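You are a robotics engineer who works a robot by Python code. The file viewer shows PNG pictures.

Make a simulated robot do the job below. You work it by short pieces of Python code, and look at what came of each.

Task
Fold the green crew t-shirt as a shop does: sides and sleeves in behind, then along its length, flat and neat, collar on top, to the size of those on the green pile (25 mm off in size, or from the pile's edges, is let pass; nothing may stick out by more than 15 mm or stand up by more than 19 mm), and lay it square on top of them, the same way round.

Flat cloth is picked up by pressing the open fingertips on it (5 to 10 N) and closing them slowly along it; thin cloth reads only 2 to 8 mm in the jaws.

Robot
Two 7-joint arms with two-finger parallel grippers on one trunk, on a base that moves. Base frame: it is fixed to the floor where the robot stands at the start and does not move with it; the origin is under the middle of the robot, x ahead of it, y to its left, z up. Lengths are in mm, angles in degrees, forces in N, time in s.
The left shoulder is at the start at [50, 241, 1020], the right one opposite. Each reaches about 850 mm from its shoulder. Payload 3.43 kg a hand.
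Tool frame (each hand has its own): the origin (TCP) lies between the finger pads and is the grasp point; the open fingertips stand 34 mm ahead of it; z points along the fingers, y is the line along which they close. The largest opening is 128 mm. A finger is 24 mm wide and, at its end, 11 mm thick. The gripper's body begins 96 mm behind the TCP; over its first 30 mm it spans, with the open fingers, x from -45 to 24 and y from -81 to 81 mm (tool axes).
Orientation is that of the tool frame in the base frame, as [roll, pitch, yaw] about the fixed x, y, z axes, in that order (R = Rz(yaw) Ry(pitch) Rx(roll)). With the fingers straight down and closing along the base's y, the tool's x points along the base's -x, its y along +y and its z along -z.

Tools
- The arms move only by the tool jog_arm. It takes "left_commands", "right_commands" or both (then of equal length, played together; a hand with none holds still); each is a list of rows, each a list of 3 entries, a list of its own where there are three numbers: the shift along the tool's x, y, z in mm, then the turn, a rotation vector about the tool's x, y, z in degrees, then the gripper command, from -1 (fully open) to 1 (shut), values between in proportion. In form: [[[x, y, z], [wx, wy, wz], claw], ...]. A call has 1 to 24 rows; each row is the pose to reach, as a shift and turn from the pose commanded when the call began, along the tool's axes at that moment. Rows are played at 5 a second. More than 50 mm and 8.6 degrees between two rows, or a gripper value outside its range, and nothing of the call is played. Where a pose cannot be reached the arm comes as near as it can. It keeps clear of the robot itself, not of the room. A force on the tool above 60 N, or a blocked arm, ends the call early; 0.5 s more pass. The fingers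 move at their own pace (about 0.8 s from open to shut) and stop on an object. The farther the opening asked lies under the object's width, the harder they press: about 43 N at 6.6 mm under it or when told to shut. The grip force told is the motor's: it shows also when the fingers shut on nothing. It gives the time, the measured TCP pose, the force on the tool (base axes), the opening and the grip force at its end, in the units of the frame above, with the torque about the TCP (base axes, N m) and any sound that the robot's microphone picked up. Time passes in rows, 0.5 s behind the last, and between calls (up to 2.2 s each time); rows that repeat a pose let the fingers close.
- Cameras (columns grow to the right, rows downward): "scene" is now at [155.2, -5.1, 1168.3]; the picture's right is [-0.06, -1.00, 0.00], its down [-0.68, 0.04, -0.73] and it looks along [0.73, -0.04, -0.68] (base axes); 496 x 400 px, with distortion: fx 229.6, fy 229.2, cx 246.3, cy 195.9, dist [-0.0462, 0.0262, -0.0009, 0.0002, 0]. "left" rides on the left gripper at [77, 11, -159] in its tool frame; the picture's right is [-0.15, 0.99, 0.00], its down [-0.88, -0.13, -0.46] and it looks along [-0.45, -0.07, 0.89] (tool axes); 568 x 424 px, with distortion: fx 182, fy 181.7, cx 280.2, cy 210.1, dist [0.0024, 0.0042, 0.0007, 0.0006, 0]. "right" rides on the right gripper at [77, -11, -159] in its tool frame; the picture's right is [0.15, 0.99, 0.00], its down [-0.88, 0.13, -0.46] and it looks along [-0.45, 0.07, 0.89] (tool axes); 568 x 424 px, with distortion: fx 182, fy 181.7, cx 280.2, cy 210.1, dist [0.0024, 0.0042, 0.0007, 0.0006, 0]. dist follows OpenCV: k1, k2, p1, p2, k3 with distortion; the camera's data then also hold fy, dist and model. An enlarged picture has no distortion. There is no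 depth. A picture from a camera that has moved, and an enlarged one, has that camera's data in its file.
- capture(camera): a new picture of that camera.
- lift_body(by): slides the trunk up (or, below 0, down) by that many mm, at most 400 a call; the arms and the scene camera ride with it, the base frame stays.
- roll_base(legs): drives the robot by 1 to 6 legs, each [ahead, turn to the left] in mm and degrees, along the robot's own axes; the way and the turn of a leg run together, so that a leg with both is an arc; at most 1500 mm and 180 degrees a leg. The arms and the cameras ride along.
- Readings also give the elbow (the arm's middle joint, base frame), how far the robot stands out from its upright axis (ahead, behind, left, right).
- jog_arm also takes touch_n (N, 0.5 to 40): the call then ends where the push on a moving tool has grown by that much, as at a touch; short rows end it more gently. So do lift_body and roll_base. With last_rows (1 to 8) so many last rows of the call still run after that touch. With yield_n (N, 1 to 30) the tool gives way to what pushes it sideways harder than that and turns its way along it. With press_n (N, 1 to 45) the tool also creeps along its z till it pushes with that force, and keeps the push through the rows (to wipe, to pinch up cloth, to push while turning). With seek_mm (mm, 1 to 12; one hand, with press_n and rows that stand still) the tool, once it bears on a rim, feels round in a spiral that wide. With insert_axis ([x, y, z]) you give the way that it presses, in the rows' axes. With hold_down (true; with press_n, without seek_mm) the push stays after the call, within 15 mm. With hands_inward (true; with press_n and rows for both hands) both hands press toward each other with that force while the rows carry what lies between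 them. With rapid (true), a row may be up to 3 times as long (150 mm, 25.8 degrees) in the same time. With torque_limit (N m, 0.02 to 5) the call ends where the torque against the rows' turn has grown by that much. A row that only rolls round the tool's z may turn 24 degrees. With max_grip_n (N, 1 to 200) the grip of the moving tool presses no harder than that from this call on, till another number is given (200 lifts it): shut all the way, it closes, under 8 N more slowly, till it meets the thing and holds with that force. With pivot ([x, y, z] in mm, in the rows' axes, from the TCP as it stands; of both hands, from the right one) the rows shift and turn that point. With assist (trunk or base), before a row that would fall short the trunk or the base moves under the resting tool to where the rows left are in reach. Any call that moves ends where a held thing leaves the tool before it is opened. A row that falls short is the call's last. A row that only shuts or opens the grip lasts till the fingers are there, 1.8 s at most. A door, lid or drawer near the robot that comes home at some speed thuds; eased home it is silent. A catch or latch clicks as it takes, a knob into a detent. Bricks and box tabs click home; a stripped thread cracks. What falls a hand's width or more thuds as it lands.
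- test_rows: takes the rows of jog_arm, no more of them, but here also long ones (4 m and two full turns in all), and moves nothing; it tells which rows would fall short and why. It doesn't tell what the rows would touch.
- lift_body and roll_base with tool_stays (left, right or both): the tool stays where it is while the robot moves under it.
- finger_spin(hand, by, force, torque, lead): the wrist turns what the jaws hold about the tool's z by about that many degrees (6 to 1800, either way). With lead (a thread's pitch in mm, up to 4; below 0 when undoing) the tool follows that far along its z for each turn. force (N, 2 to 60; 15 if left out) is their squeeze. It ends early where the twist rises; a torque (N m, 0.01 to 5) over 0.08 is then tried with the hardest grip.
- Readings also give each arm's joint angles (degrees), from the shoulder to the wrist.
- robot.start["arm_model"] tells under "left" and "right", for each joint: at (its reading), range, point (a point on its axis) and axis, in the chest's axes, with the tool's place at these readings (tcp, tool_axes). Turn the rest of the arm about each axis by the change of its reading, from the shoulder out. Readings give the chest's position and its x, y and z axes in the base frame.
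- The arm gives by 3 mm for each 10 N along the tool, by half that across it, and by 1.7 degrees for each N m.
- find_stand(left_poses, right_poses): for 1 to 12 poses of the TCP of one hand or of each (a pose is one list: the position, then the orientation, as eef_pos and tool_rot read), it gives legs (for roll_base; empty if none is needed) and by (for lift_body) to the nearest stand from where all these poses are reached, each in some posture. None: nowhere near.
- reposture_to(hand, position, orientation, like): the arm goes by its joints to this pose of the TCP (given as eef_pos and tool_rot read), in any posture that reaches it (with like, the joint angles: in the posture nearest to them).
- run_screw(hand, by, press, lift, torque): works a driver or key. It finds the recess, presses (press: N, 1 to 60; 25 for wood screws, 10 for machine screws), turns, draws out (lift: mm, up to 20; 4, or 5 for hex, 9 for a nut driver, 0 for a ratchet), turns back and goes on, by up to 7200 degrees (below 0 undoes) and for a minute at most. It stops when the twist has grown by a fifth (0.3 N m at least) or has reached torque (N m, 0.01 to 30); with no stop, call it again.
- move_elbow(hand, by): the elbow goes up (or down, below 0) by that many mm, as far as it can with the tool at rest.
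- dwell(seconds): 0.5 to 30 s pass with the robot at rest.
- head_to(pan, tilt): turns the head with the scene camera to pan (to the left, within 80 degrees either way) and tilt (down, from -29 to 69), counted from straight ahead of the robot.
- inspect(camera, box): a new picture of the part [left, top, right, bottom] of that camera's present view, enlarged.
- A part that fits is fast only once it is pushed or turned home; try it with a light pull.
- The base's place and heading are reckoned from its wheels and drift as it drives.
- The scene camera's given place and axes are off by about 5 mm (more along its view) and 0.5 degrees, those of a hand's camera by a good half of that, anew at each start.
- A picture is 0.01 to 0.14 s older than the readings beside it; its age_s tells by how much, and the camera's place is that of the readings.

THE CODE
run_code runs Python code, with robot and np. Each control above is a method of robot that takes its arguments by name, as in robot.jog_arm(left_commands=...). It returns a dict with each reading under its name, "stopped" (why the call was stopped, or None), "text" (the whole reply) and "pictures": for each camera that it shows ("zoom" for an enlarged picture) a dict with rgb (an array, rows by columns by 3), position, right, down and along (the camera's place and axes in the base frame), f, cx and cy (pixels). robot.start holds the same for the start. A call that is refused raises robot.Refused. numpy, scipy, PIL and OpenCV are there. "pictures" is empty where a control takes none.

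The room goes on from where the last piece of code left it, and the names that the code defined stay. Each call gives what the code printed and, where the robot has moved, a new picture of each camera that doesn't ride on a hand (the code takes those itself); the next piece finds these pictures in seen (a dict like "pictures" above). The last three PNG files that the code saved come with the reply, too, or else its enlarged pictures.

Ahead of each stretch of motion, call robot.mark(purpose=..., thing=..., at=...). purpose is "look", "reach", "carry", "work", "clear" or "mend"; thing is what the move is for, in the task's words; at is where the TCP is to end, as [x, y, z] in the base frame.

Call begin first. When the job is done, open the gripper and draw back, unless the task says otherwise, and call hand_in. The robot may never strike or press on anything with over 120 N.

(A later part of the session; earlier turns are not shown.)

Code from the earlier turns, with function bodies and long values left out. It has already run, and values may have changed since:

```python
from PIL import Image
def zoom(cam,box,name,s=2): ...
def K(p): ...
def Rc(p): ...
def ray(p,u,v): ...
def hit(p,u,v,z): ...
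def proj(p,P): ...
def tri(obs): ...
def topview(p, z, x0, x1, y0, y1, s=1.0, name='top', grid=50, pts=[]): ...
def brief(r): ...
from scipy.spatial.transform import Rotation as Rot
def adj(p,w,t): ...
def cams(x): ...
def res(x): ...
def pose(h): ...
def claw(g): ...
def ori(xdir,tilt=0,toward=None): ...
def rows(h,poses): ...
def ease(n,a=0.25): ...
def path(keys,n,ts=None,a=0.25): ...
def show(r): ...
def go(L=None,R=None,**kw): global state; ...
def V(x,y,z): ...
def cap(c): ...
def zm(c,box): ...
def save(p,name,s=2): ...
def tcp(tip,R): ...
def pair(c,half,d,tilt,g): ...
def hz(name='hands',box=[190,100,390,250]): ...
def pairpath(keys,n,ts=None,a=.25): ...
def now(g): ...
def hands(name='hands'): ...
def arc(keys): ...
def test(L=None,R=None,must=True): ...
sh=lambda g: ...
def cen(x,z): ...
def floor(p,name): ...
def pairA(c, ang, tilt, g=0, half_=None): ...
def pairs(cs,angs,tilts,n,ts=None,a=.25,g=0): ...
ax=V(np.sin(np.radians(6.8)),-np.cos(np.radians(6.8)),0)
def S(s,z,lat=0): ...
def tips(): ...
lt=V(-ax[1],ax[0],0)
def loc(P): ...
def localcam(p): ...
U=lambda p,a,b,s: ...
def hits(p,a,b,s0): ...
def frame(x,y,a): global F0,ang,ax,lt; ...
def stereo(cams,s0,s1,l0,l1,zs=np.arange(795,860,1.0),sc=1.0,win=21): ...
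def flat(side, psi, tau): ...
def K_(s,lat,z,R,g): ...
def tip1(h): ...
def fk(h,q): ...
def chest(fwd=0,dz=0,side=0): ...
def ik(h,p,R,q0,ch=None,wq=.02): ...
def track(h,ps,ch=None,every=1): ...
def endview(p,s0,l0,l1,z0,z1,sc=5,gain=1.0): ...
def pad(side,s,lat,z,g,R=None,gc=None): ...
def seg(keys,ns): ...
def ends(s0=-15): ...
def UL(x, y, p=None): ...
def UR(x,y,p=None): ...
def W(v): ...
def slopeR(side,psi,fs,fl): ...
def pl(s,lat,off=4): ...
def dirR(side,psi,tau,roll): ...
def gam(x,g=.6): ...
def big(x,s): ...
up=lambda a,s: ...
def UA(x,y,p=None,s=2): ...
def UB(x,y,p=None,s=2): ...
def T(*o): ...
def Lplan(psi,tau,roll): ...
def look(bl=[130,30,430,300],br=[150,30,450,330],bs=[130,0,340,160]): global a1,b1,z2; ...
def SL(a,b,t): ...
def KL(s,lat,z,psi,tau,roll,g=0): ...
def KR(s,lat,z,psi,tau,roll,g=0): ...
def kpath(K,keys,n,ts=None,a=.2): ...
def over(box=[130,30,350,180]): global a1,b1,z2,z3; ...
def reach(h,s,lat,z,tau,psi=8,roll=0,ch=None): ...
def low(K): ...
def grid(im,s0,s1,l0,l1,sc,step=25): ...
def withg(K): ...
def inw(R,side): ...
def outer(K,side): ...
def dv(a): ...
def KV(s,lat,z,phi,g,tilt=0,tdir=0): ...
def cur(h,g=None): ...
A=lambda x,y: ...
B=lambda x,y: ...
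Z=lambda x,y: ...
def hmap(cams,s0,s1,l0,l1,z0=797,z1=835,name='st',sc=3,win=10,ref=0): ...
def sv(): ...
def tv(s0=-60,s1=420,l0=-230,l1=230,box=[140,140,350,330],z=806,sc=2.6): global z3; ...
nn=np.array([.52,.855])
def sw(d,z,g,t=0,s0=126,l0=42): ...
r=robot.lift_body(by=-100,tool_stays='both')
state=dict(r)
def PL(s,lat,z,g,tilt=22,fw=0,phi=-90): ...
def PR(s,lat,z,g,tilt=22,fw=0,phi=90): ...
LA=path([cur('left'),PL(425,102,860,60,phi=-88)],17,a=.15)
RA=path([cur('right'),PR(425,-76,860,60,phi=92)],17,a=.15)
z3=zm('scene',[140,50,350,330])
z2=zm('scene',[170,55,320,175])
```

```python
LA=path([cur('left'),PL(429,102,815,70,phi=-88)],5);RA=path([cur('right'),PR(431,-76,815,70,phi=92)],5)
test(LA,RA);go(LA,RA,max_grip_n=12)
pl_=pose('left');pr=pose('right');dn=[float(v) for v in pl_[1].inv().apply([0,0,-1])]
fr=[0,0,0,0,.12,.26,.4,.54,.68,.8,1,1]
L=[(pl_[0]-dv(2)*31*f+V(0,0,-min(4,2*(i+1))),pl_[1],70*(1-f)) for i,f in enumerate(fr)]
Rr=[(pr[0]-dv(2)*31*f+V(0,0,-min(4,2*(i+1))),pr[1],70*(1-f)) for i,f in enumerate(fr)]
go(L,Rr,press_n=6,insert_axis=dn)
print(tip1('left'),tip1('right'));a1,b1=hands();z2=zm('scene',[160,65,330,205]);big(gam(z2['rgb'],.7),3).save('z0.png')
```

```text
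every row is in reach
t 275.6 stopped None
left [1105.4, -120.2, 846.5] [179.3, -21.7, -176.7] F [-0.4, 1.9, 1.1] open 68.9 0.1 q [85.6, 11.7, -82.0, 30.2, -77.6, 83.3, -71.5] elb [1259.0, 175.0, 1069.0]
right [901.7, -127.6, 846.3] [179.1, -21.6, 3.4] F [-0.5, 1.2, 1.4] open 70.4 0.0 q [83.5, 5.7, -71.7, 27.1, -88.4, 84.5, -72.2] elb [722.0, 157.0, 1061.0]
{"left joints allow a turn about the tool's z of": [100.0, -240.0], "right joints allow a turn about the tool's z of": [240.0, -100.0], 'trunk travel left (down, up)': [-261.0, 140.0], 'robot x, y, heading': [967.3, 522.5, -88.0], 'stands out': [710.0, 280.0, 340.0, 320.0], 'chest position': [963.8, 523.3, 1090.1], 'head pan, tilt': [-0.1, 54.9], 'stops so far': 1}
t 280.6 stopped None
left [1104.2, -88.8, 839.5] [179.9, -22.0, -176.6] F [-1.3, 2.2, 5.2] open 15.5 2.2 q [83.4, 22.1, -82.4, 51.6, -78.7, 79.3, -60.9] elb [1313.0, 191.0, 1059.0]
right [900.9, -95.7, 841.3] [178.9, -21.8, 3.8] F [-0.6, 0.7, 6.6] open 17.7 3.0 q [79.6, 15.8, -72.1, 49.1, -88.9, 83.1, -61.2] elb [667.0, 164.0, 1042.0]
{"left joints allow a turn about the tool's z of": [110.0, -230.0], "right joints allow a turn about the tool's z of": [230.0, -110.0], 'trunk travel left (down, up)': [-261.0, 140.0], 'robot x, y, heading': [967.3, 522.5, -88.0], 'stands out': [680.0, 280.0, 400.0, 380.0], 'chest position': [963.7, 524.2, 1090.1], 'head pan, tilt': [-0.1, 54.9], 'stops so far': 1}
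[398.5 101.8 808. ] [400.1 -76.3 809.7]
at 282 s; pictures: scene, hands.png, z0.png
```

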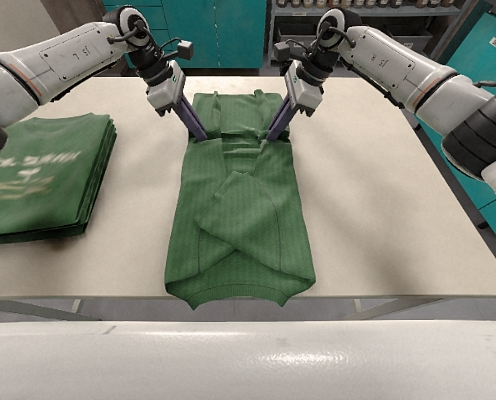

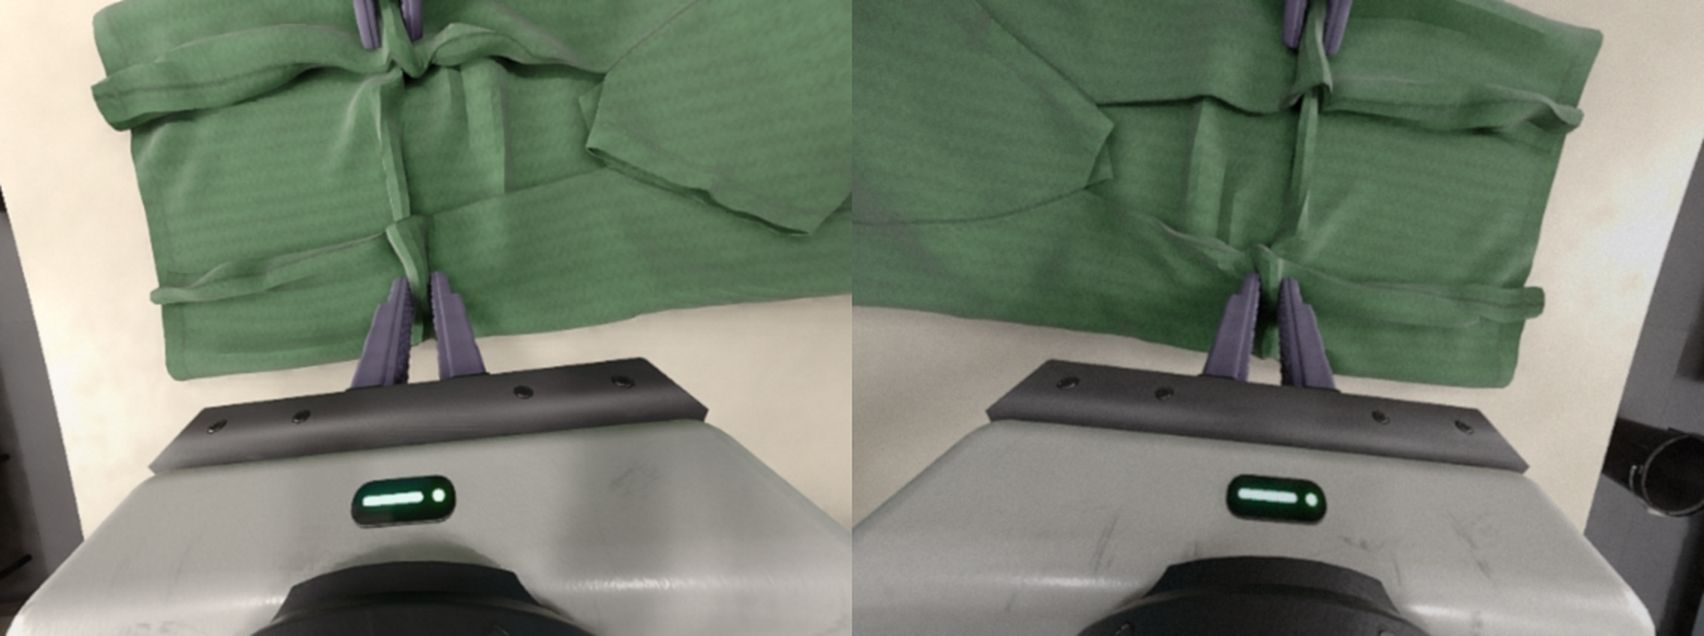

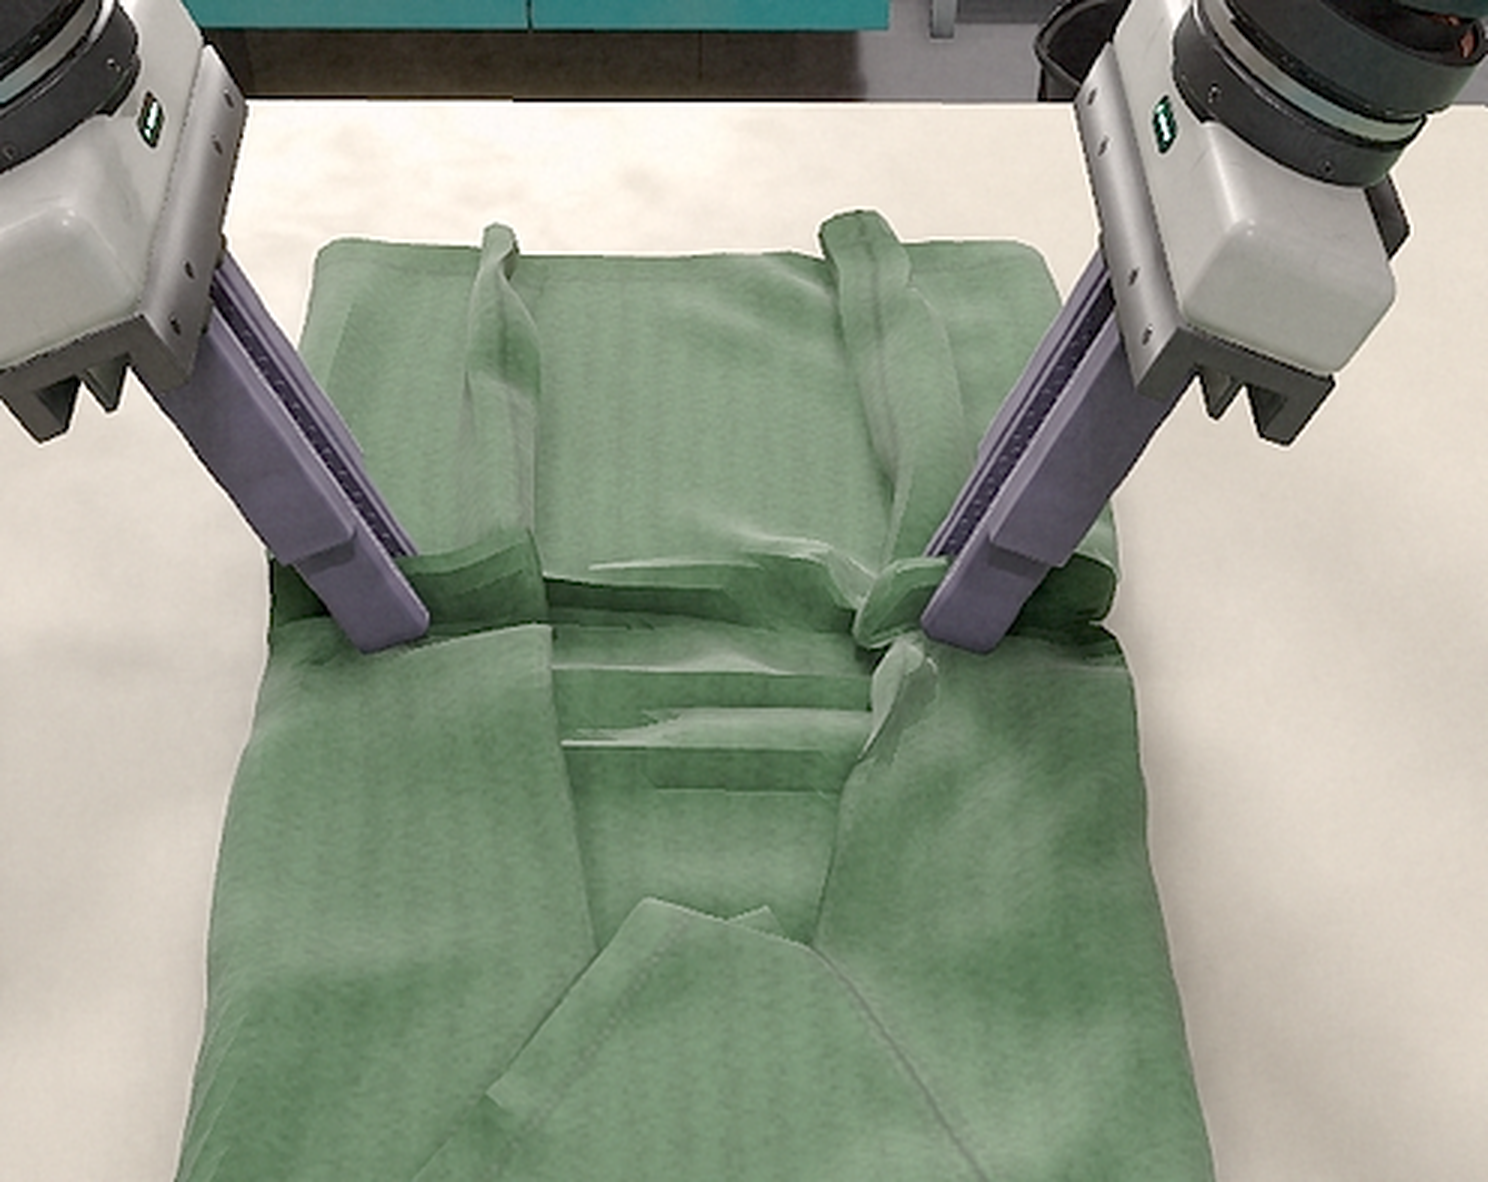

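```python
pl_=pose('left');pr=pose('right')
L=[(pl_[0]+V(0,0,.5)+ax*2,pl_[1],0)]*3;Rr=[(pr[0]+V(0,0,.5)+ax*2,pr[1],0)]*3
go(L,Rr,max_grip_n=25)
```

```text
t 282.4 stopped None
left [1103.5, -90.4, 839.7] [179.7, -21.7, -176.5] F [-0.6, 4.1, 5.6] open 7.1 25.1 q [83.6, 21.3, -82.5, 50.4, -78.8, 79.7, -61.3] elb [1309.0, 189.0, 1060.0]
right [901.0, -97.5, 841.9] [178.8, -22.1, 3.8] F [-1.3, 1.9, 5.2] open 7.8 22.1 q [79.7, 15.6, -71.9, 48.4, -88.7, 82.9, -61.7] elb [668.0, 164.0, 1042.0]
{"left joints allow a turn about the tool's z of": [110.0, -240.0], "right joints allow a turn about the tool's z of": [230.0, -110.0], 'trunk travel left (down, up)': [-261.0, 140.0], 'robot x, y, heading': [967.3, 522.5, -88.0], 'stands out': [680.0, 280.0, 400.0, 380.0], 'chest position': [963.8, 524.2, 1090.1], 'head pan, tilt': [-0.1, 54.9], 'stops so far': 1, 'left_mean force': [-0.77, 4.01, 5.44], 'right_mean force': [-1.15, 2.08, 5.48]}
at 282 s; pictures: scene
```

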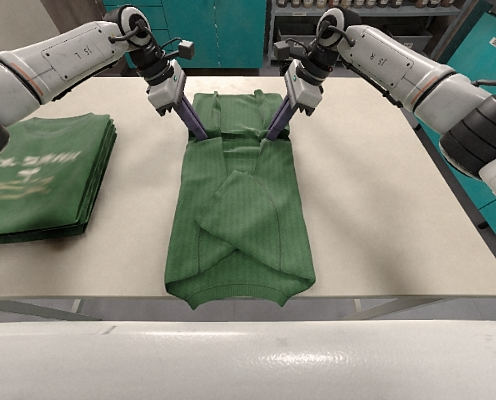

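```python
z2=zm('scene',[160,65,330,205])
he=[loc(hit(*U(z2,x,y,3),803)).round() for x,y in[(620,256),(700,258)]];print(he)
d=he[0][0]-452;print(d)
tl,tr=tip1('left'),tip1('right')
def zk(P,t,phi): return [(*t,0),(t[0]-d*.22,t[1]-1,t[2]+40,0),(t[0]-d*.52,t[1]-3,t[2]+72,0),(t[0]-d*.82,t[1]-4.5,t[2]+48,0),(t[0]-d,t[1]-5.5,832,0)]
LA=kpath(lambda s,l,z,g:PL(s,l,z,g,phi=-88),zk(PL,tl,-88),11);RA=kpath(lambda s,l,z,g:PR(s,l,z,g,phi=92),zk(PR,tr,92),11)
test(LA,RA)
robot.mark(purpose='work',thing='hem half of the green t-shirt',at=[float(v) for v in LA[-1][0]])
go(LA,RA);a1,b1=hands();z2=zm('scene',[150,85,340,245]);big(gam(z2['rgb'],.7),3).save('z0.png')
```

```text
[array([606.,  41., 803.]), array([605.,  11., 803.])]
154.0
every row is in reach
t 285.1 stopped None
left [1095.3, 62.4, 861.1] [179.3, -22.2, -176.4] F [-0.7, 0.9, 2.1] open 7.1 25.3 q [82.5, 44.7, -82.1, 101.7, -82.2, 75.1, -33.1] elb [1417.0, 254.0, 1062.0]
right [892.0, 55.5, 860.8] [179.1, -21.7, 3.6] F [-0.9, -0.1, 0.9] open 7.3 32.8 q [74.4, 38.2, -71.3, 100.7, -89.8, 81.9, -31.9] elb [555.0, 213.0, 1027.0]
{"left joints allow a turn about the tool's z of": [140.0, -210.0], "right joints allow a turn about the tool's z of": [200.0, -140.0], 'trunk travel left (down, up)': [-261.0, 140.0], 'robot x, y, heading': [967.3, 522.5, -88.0], 'stands out': [530.0, 280.0, 510.0, 490.0], 'chest position': [963.8, 523.4, 1090.1], 'head pan, tilt': [-0.1, 54.9], 'stops so far': 1}
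at 285 s; pictures: scene, hands.png, z0.png
```

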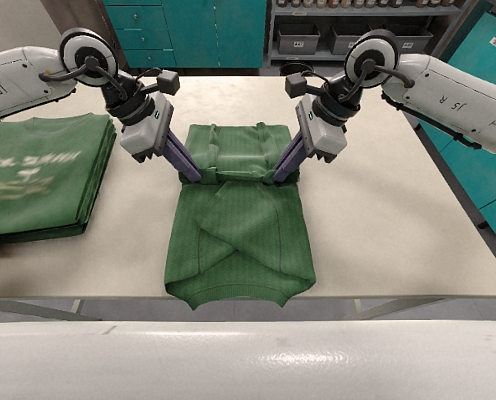

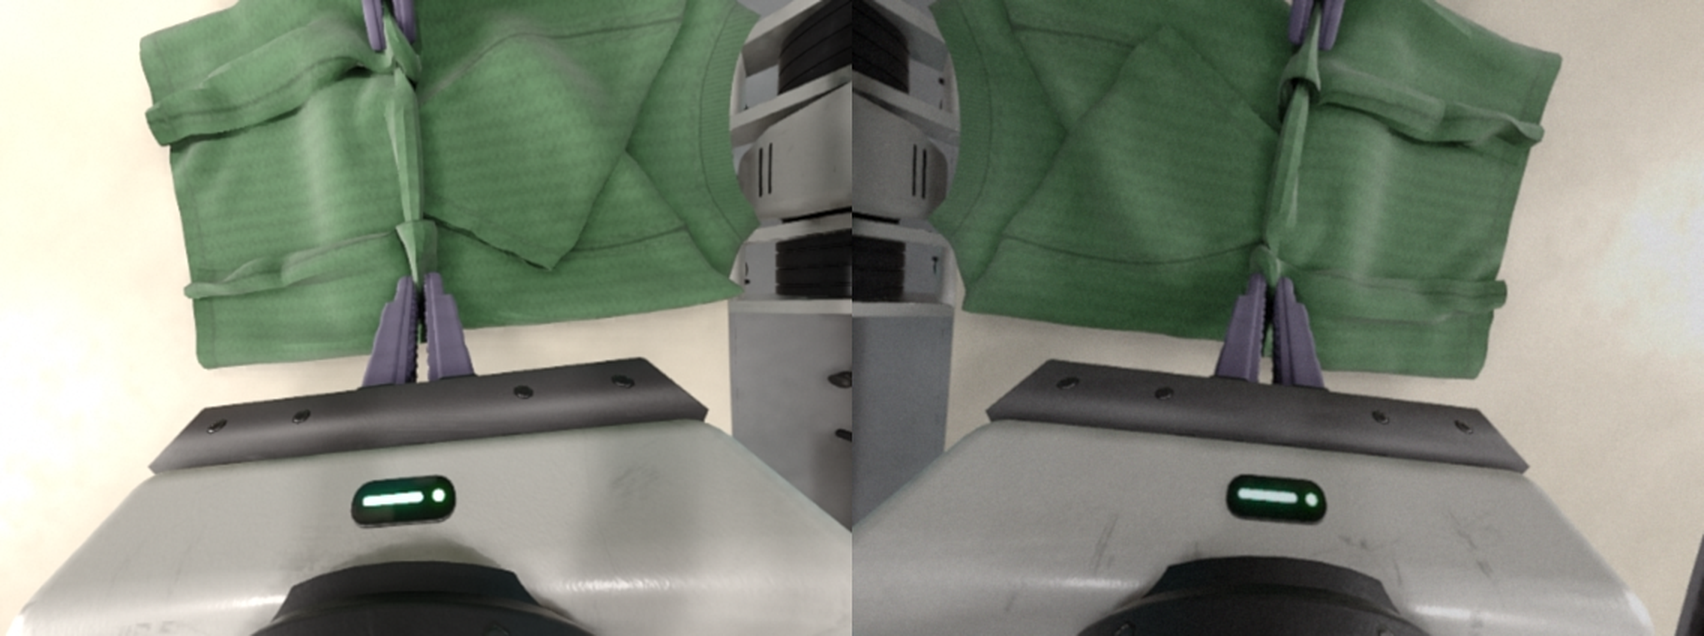

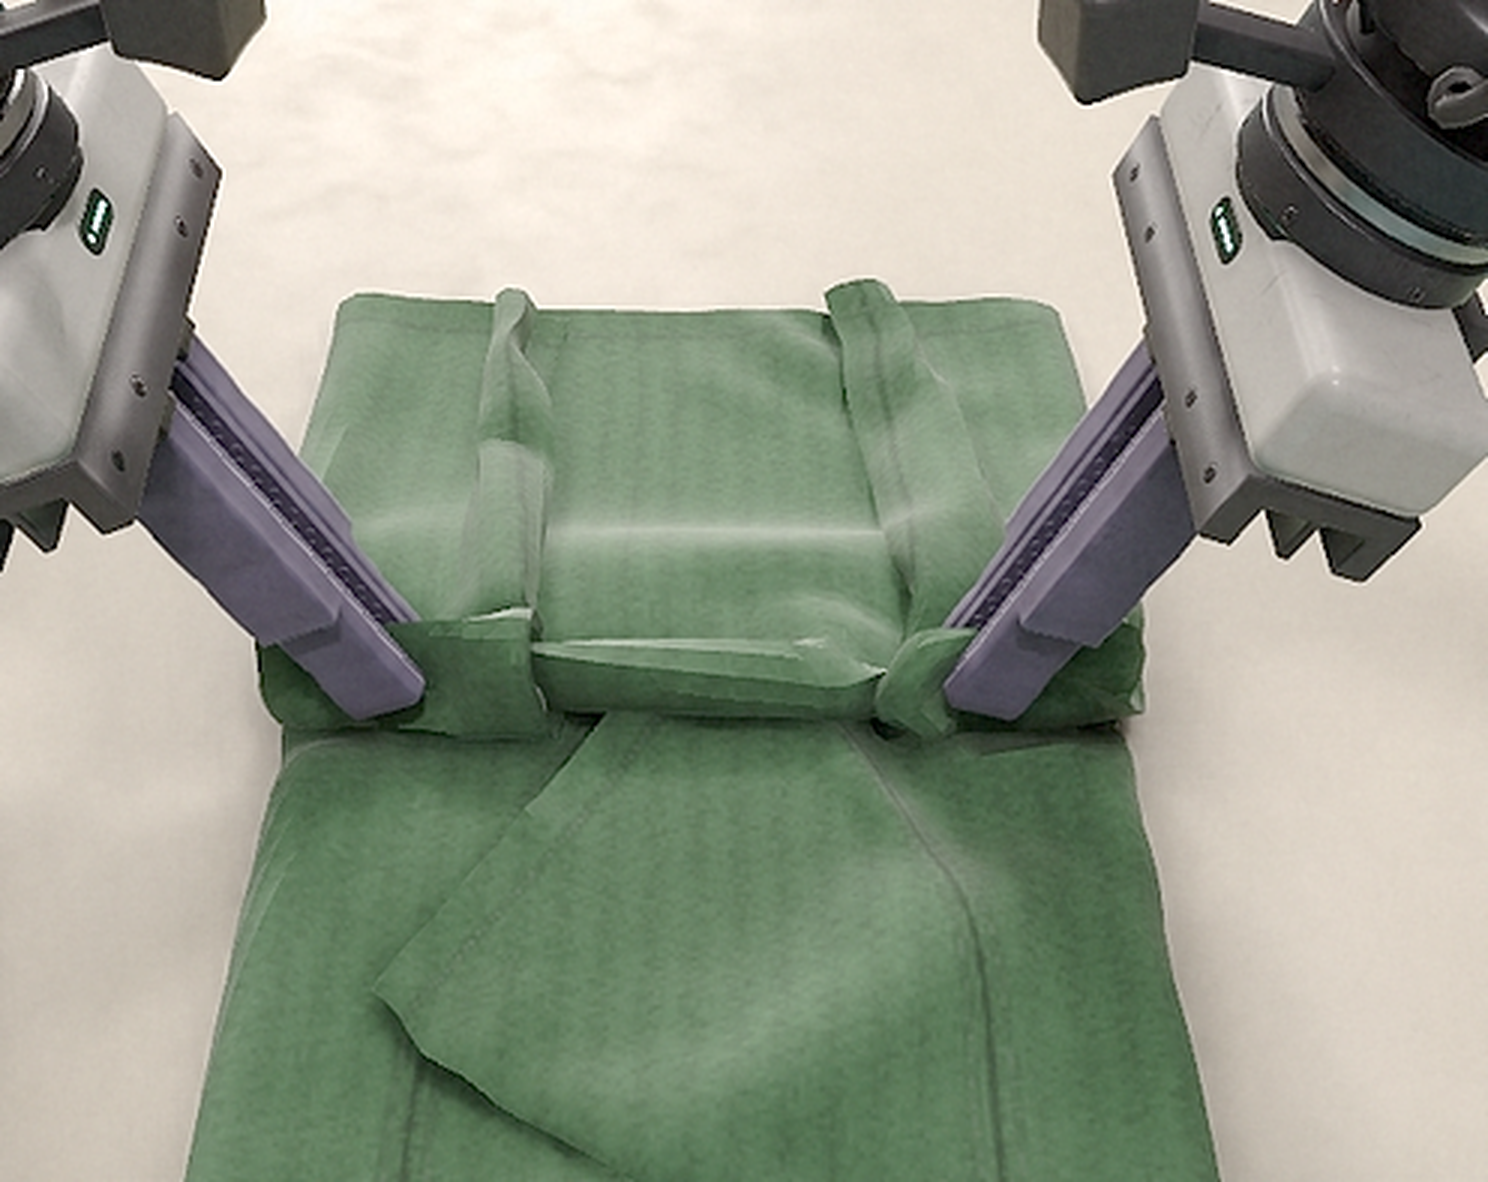

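```python
tl,tr=tip1('left'),tip1('right')
def rel(P,t,l1,s1,phi):
    f=lambda s,l,z,g:P(s,l,z,g,phi=phi)
    return [f(t[0]-2,t[1],t[2],18),f(t[0]-4,t[1],t[2]+2,30)]+kpath(f,[(t[0]-4,t[1],t[2]+2,30),(t[0]-4,t[1]+(l1-t[1])*.3,880,34),(t[0]+80,l1,888,50),(s1,l1,845,56)],11,[0,.3,.62,1],a=.15)
LA=rel(PL,tl,116,405,-88);RA=rel(PR,tr,-98,408,92)
test(LA,RA)
robot.mark(purpose='reach',thing='hem of the green t-shirt',at=[float(v) for v in PL(428,100,808,60)[0]])
go(LA,RA,max_grip_n=200)
a1=zm('left',[170,0,400,230]);b1=zm('right',[165,0,395,230]);z2=zm('scene',[160,100,320,210]);sv()
zz=hmap([a1,b1,z2],300,470,-150,170,z0=797,z1=840,sc=2.6,ref=2)
```

```text
every row is in reach
t 288.2 stopped None
left [1117.9, -95.1, 875.2] [178.6, -22.1, -176.6] F [0.1, 1.8, 1.0] open 55.1 0.0 q [86.7, 20.9, -80.5, 46.5, -77.6, 85.1, -63.7] elb [1308.0, 187.0, 1076.0]
right [878.6, -104.4, 875.6] [179.5, -22.0, 3.2] F [-0.4, 0.8, 1.1] open 55.3 0.1 q [83.0, 16.6, -70.5, 46.0, -87.6, 87.5, -63.3] elb [663.0, 163.0, 1060.0]
{"left joints allow a turn about the tool's z of": [110.0, -240.0], "right joints allow a turn about the tool's z of": [230.0, -100.0], 'trunk travel left (down, up)': [-261.0, 140.0], 'robot x, y, heading': [967.3, 522.5, -88.0], 'stands out': [690.0, 280.0, 400.0, 380.0], 'chest position': [963.7, 523.4, 1090.1], 'head pan, tilt': [-0.1, 54.9], 'stops so far': 1}
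at 288 s; pictures: scene, hz.png, z0.png, st.png
```

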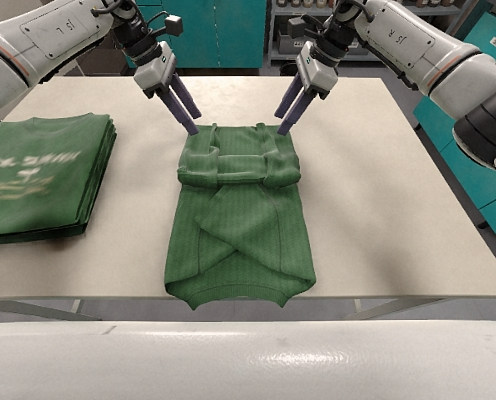

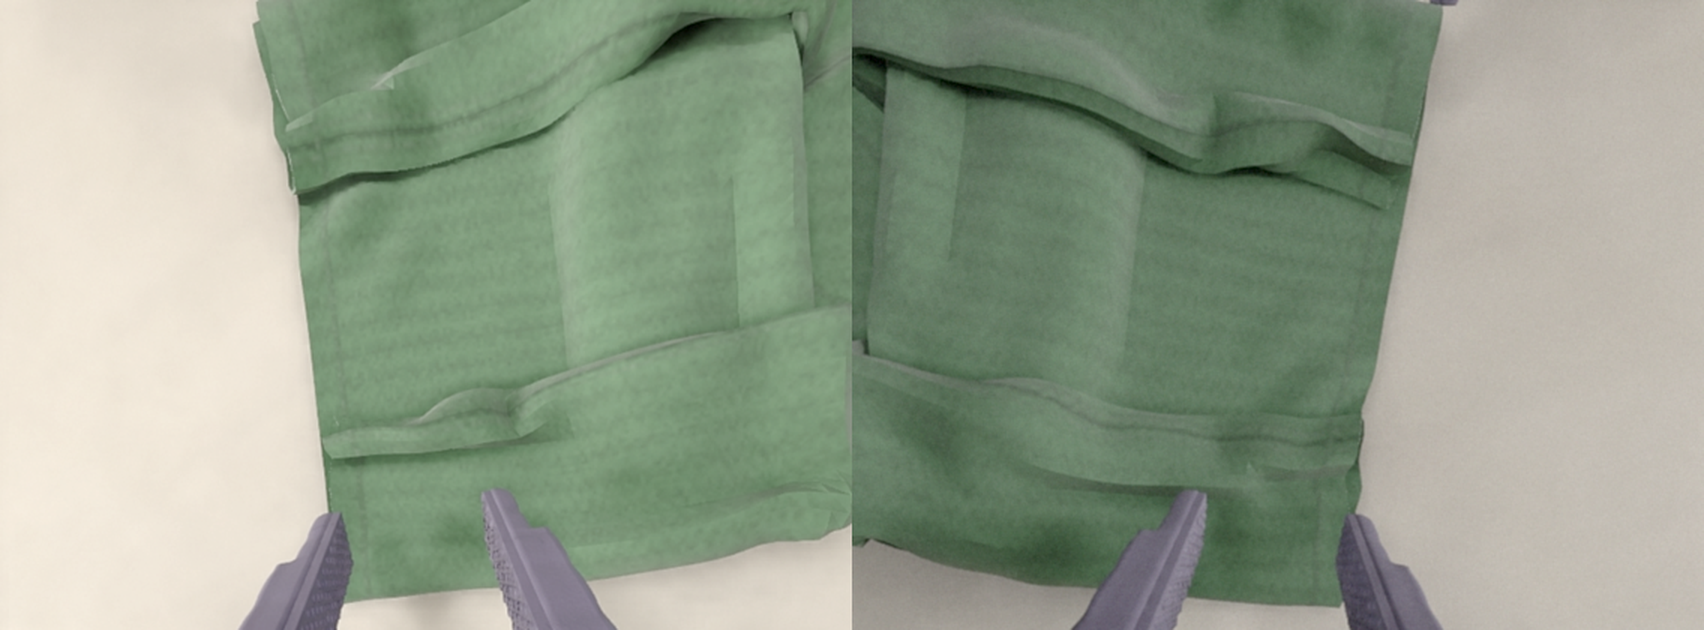

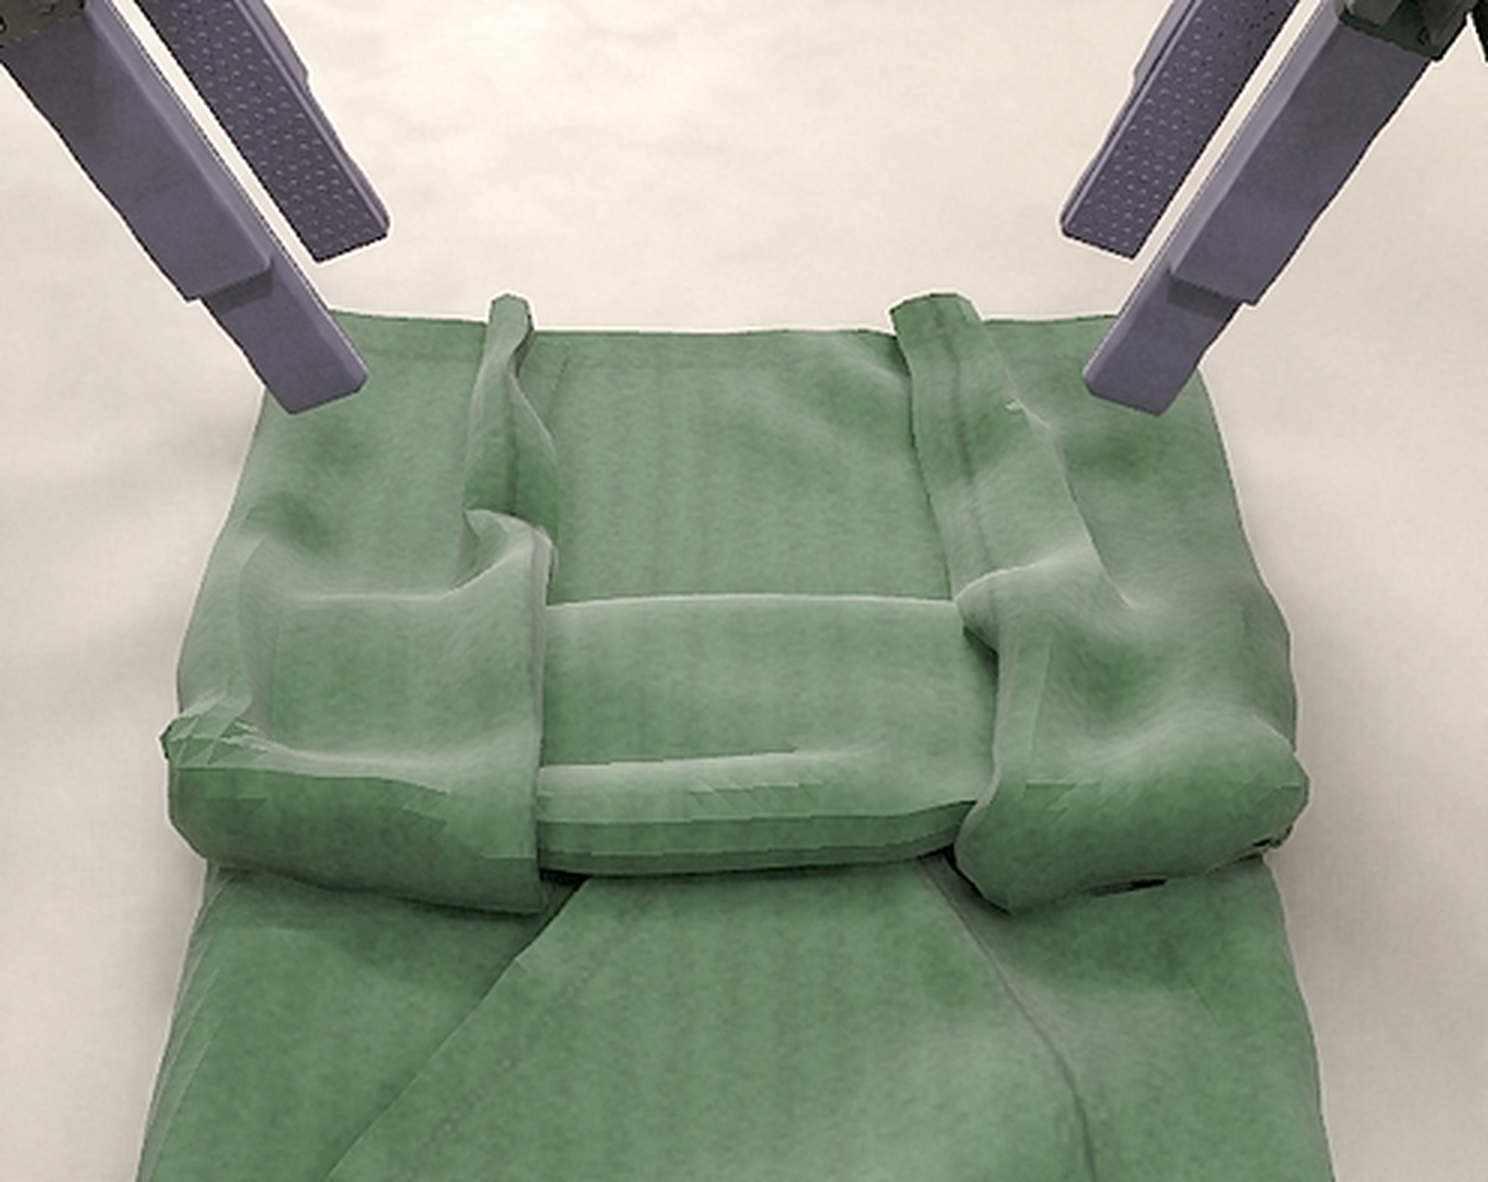

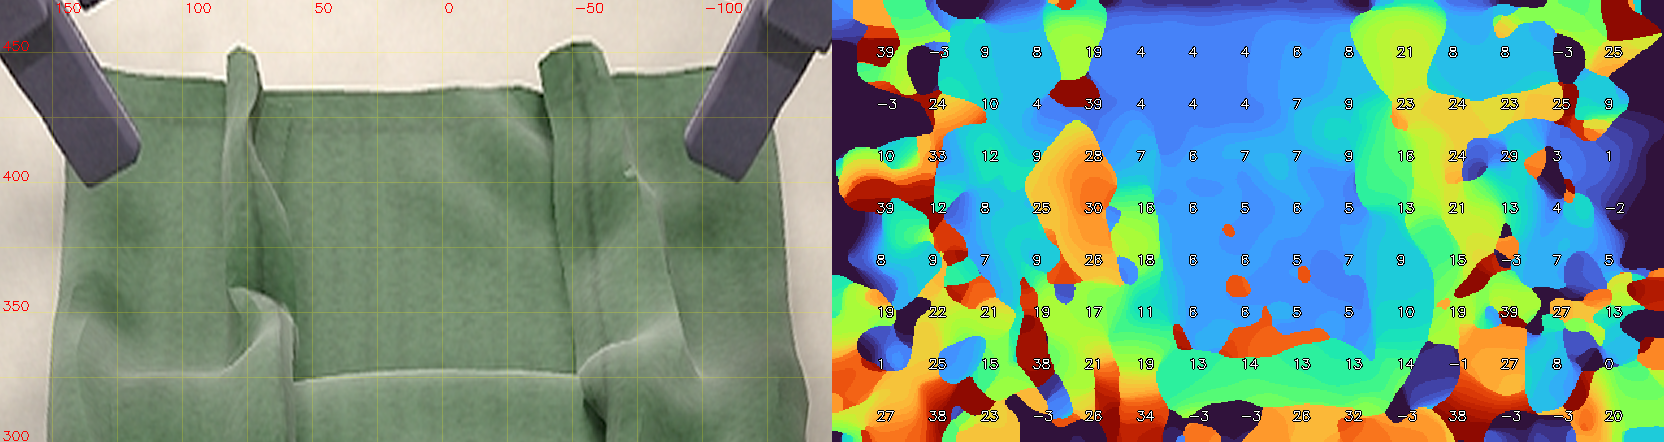

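```python
print([loc(hit(*U(z2,x,y,3),z)).round() for x,y,z in[(420,322,808),(650,332,804),(1050,320,808)]])
fl=lambda s,l,z,g,t:PL(s,l,z,g,t,phi=-88);fr_=lambda s,l,z,g,t:PR(s,l,z,g,t,phi=92)
tl,tr=tip1('left'),tip1('right')
LA=kpath(fl,[(*tl,55,22),(406,108,822,46,25),(407,80,820,46,28),(408,54,820,46,28),(410,52,838,48,28),(420,85,848,54,25),(427,102,832,56,22)],16,[0,.17,.36,.54,.66,.85,1],a=.12)
RA=kpath(fr_,[(*tr,55,22),(408,-94,822,46,25),(409,-66,820,46,28),(410,-38,820,46,28),(412,-36,838,48,28),(422,-66,848,54,25),(430,-82,832,56,22)],16,[0,.17,.36,.54,.66,.85,1],a=.12)
test(LA,RA)
robot.mark(purpose='work',thing='hem flaps of the green t-shirt',at=[float(v) for v in LA[8][0]])
go(LA,RA)
a1=zm('left',[170,0,400,230]);b1=zm('right',[165,0,395,230]);z2=zm('scene',[160,100,320,210]);sv()
zz=hmap([a1,b1,z2],300,470,-150,170,z0=797,z1=835,sc=2.6,ref=2)
```

```text
[array([444., 104., 808.]), array([445.,  35., 804.]), array([447., -86., 808.])]
every row is in reach
t 291.8 stopped None
left [1105.4, -118.5, 863.7] [179.6, -22.0, -176.4] F [-1.5, 0.3, 1.1] open 54.2 0.0 q [86.6, 13.3, -80.5, 33.6, -78.4, 84.3, -69.1] elb [1268.0, 177.0, 1075.0]
right [895.3, -125.8, 863.4] [179.1, -22.1, 3.8] F [-1.8, 0.1, 0.7] open 54.2 0.0 q [84.5, 7.8, -71.2, 29.9, -87.7, 86.1, -71.3] elb [710.0, 156.0, 1067.0]
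{"left joints allow a turn about the tool's z of": [100.0, -240.0], "right joints allow a turn about the tool's z of": [240.0, -100.0], 'trunk travel left (down, up)': [-261.0, 140.0], 'robot x, y, heading': [967.3, 522.5, -88.0], 'stands out': [710.0, 280.0, 360.0, 330.0], 'chest position': [963.7, 523.2, 1090.1], 'head pan, tilt': [-0.1, 54.9], 'stops so far': 1}
at 292 s; pictures: scene, hz.png, z0.png, st.png
```

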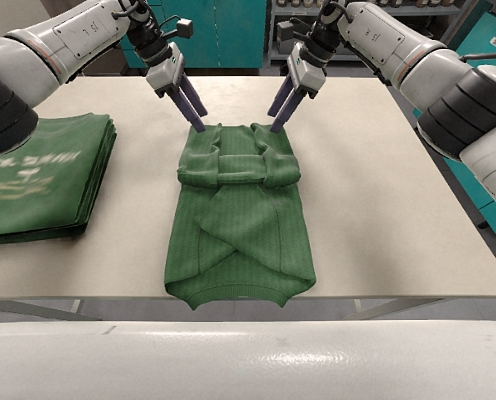

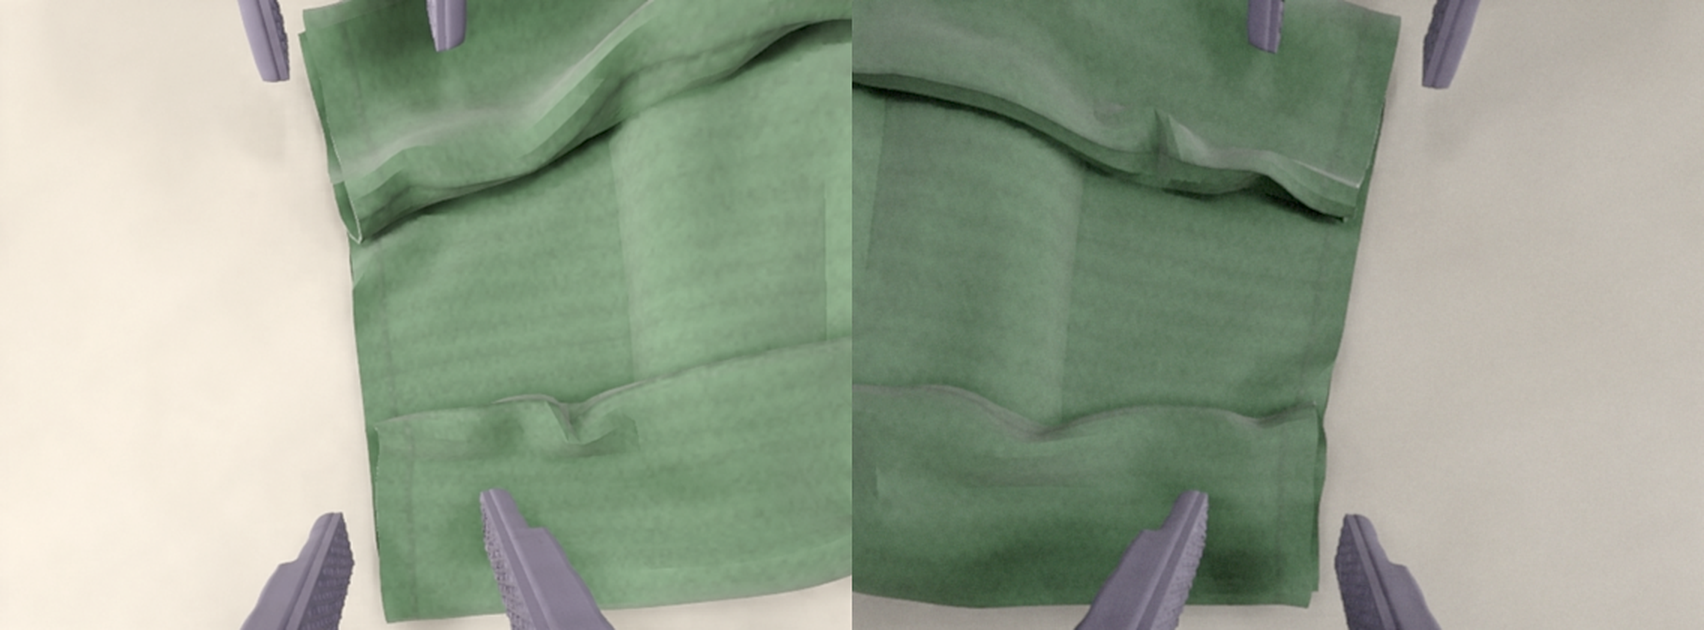

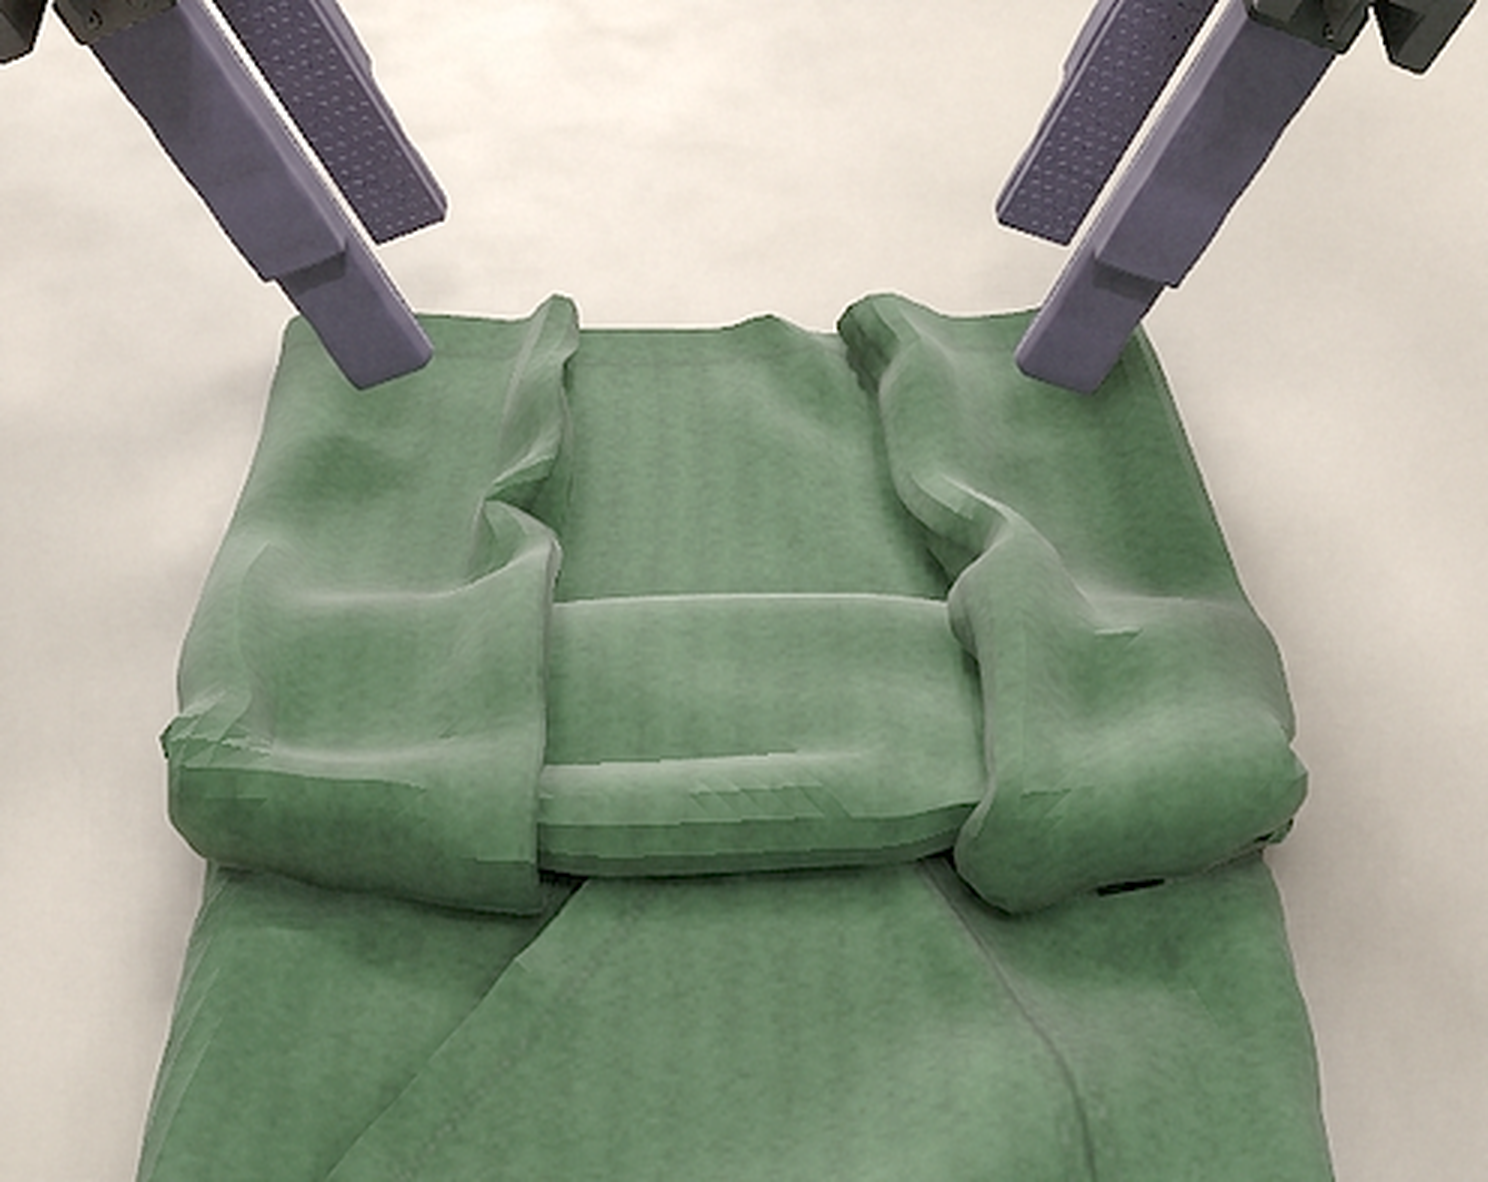

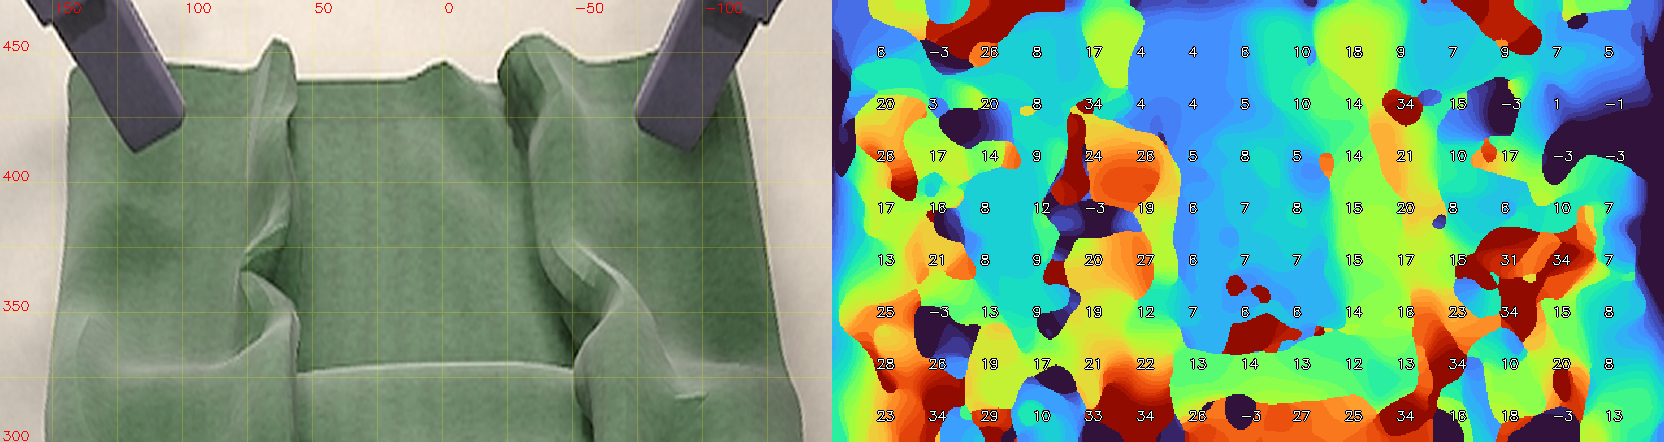

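```python
import inspect as _i
over([130,60,370,300])
```

```text
at 292 s; pictures: hands.png, top.png, z0.png
```

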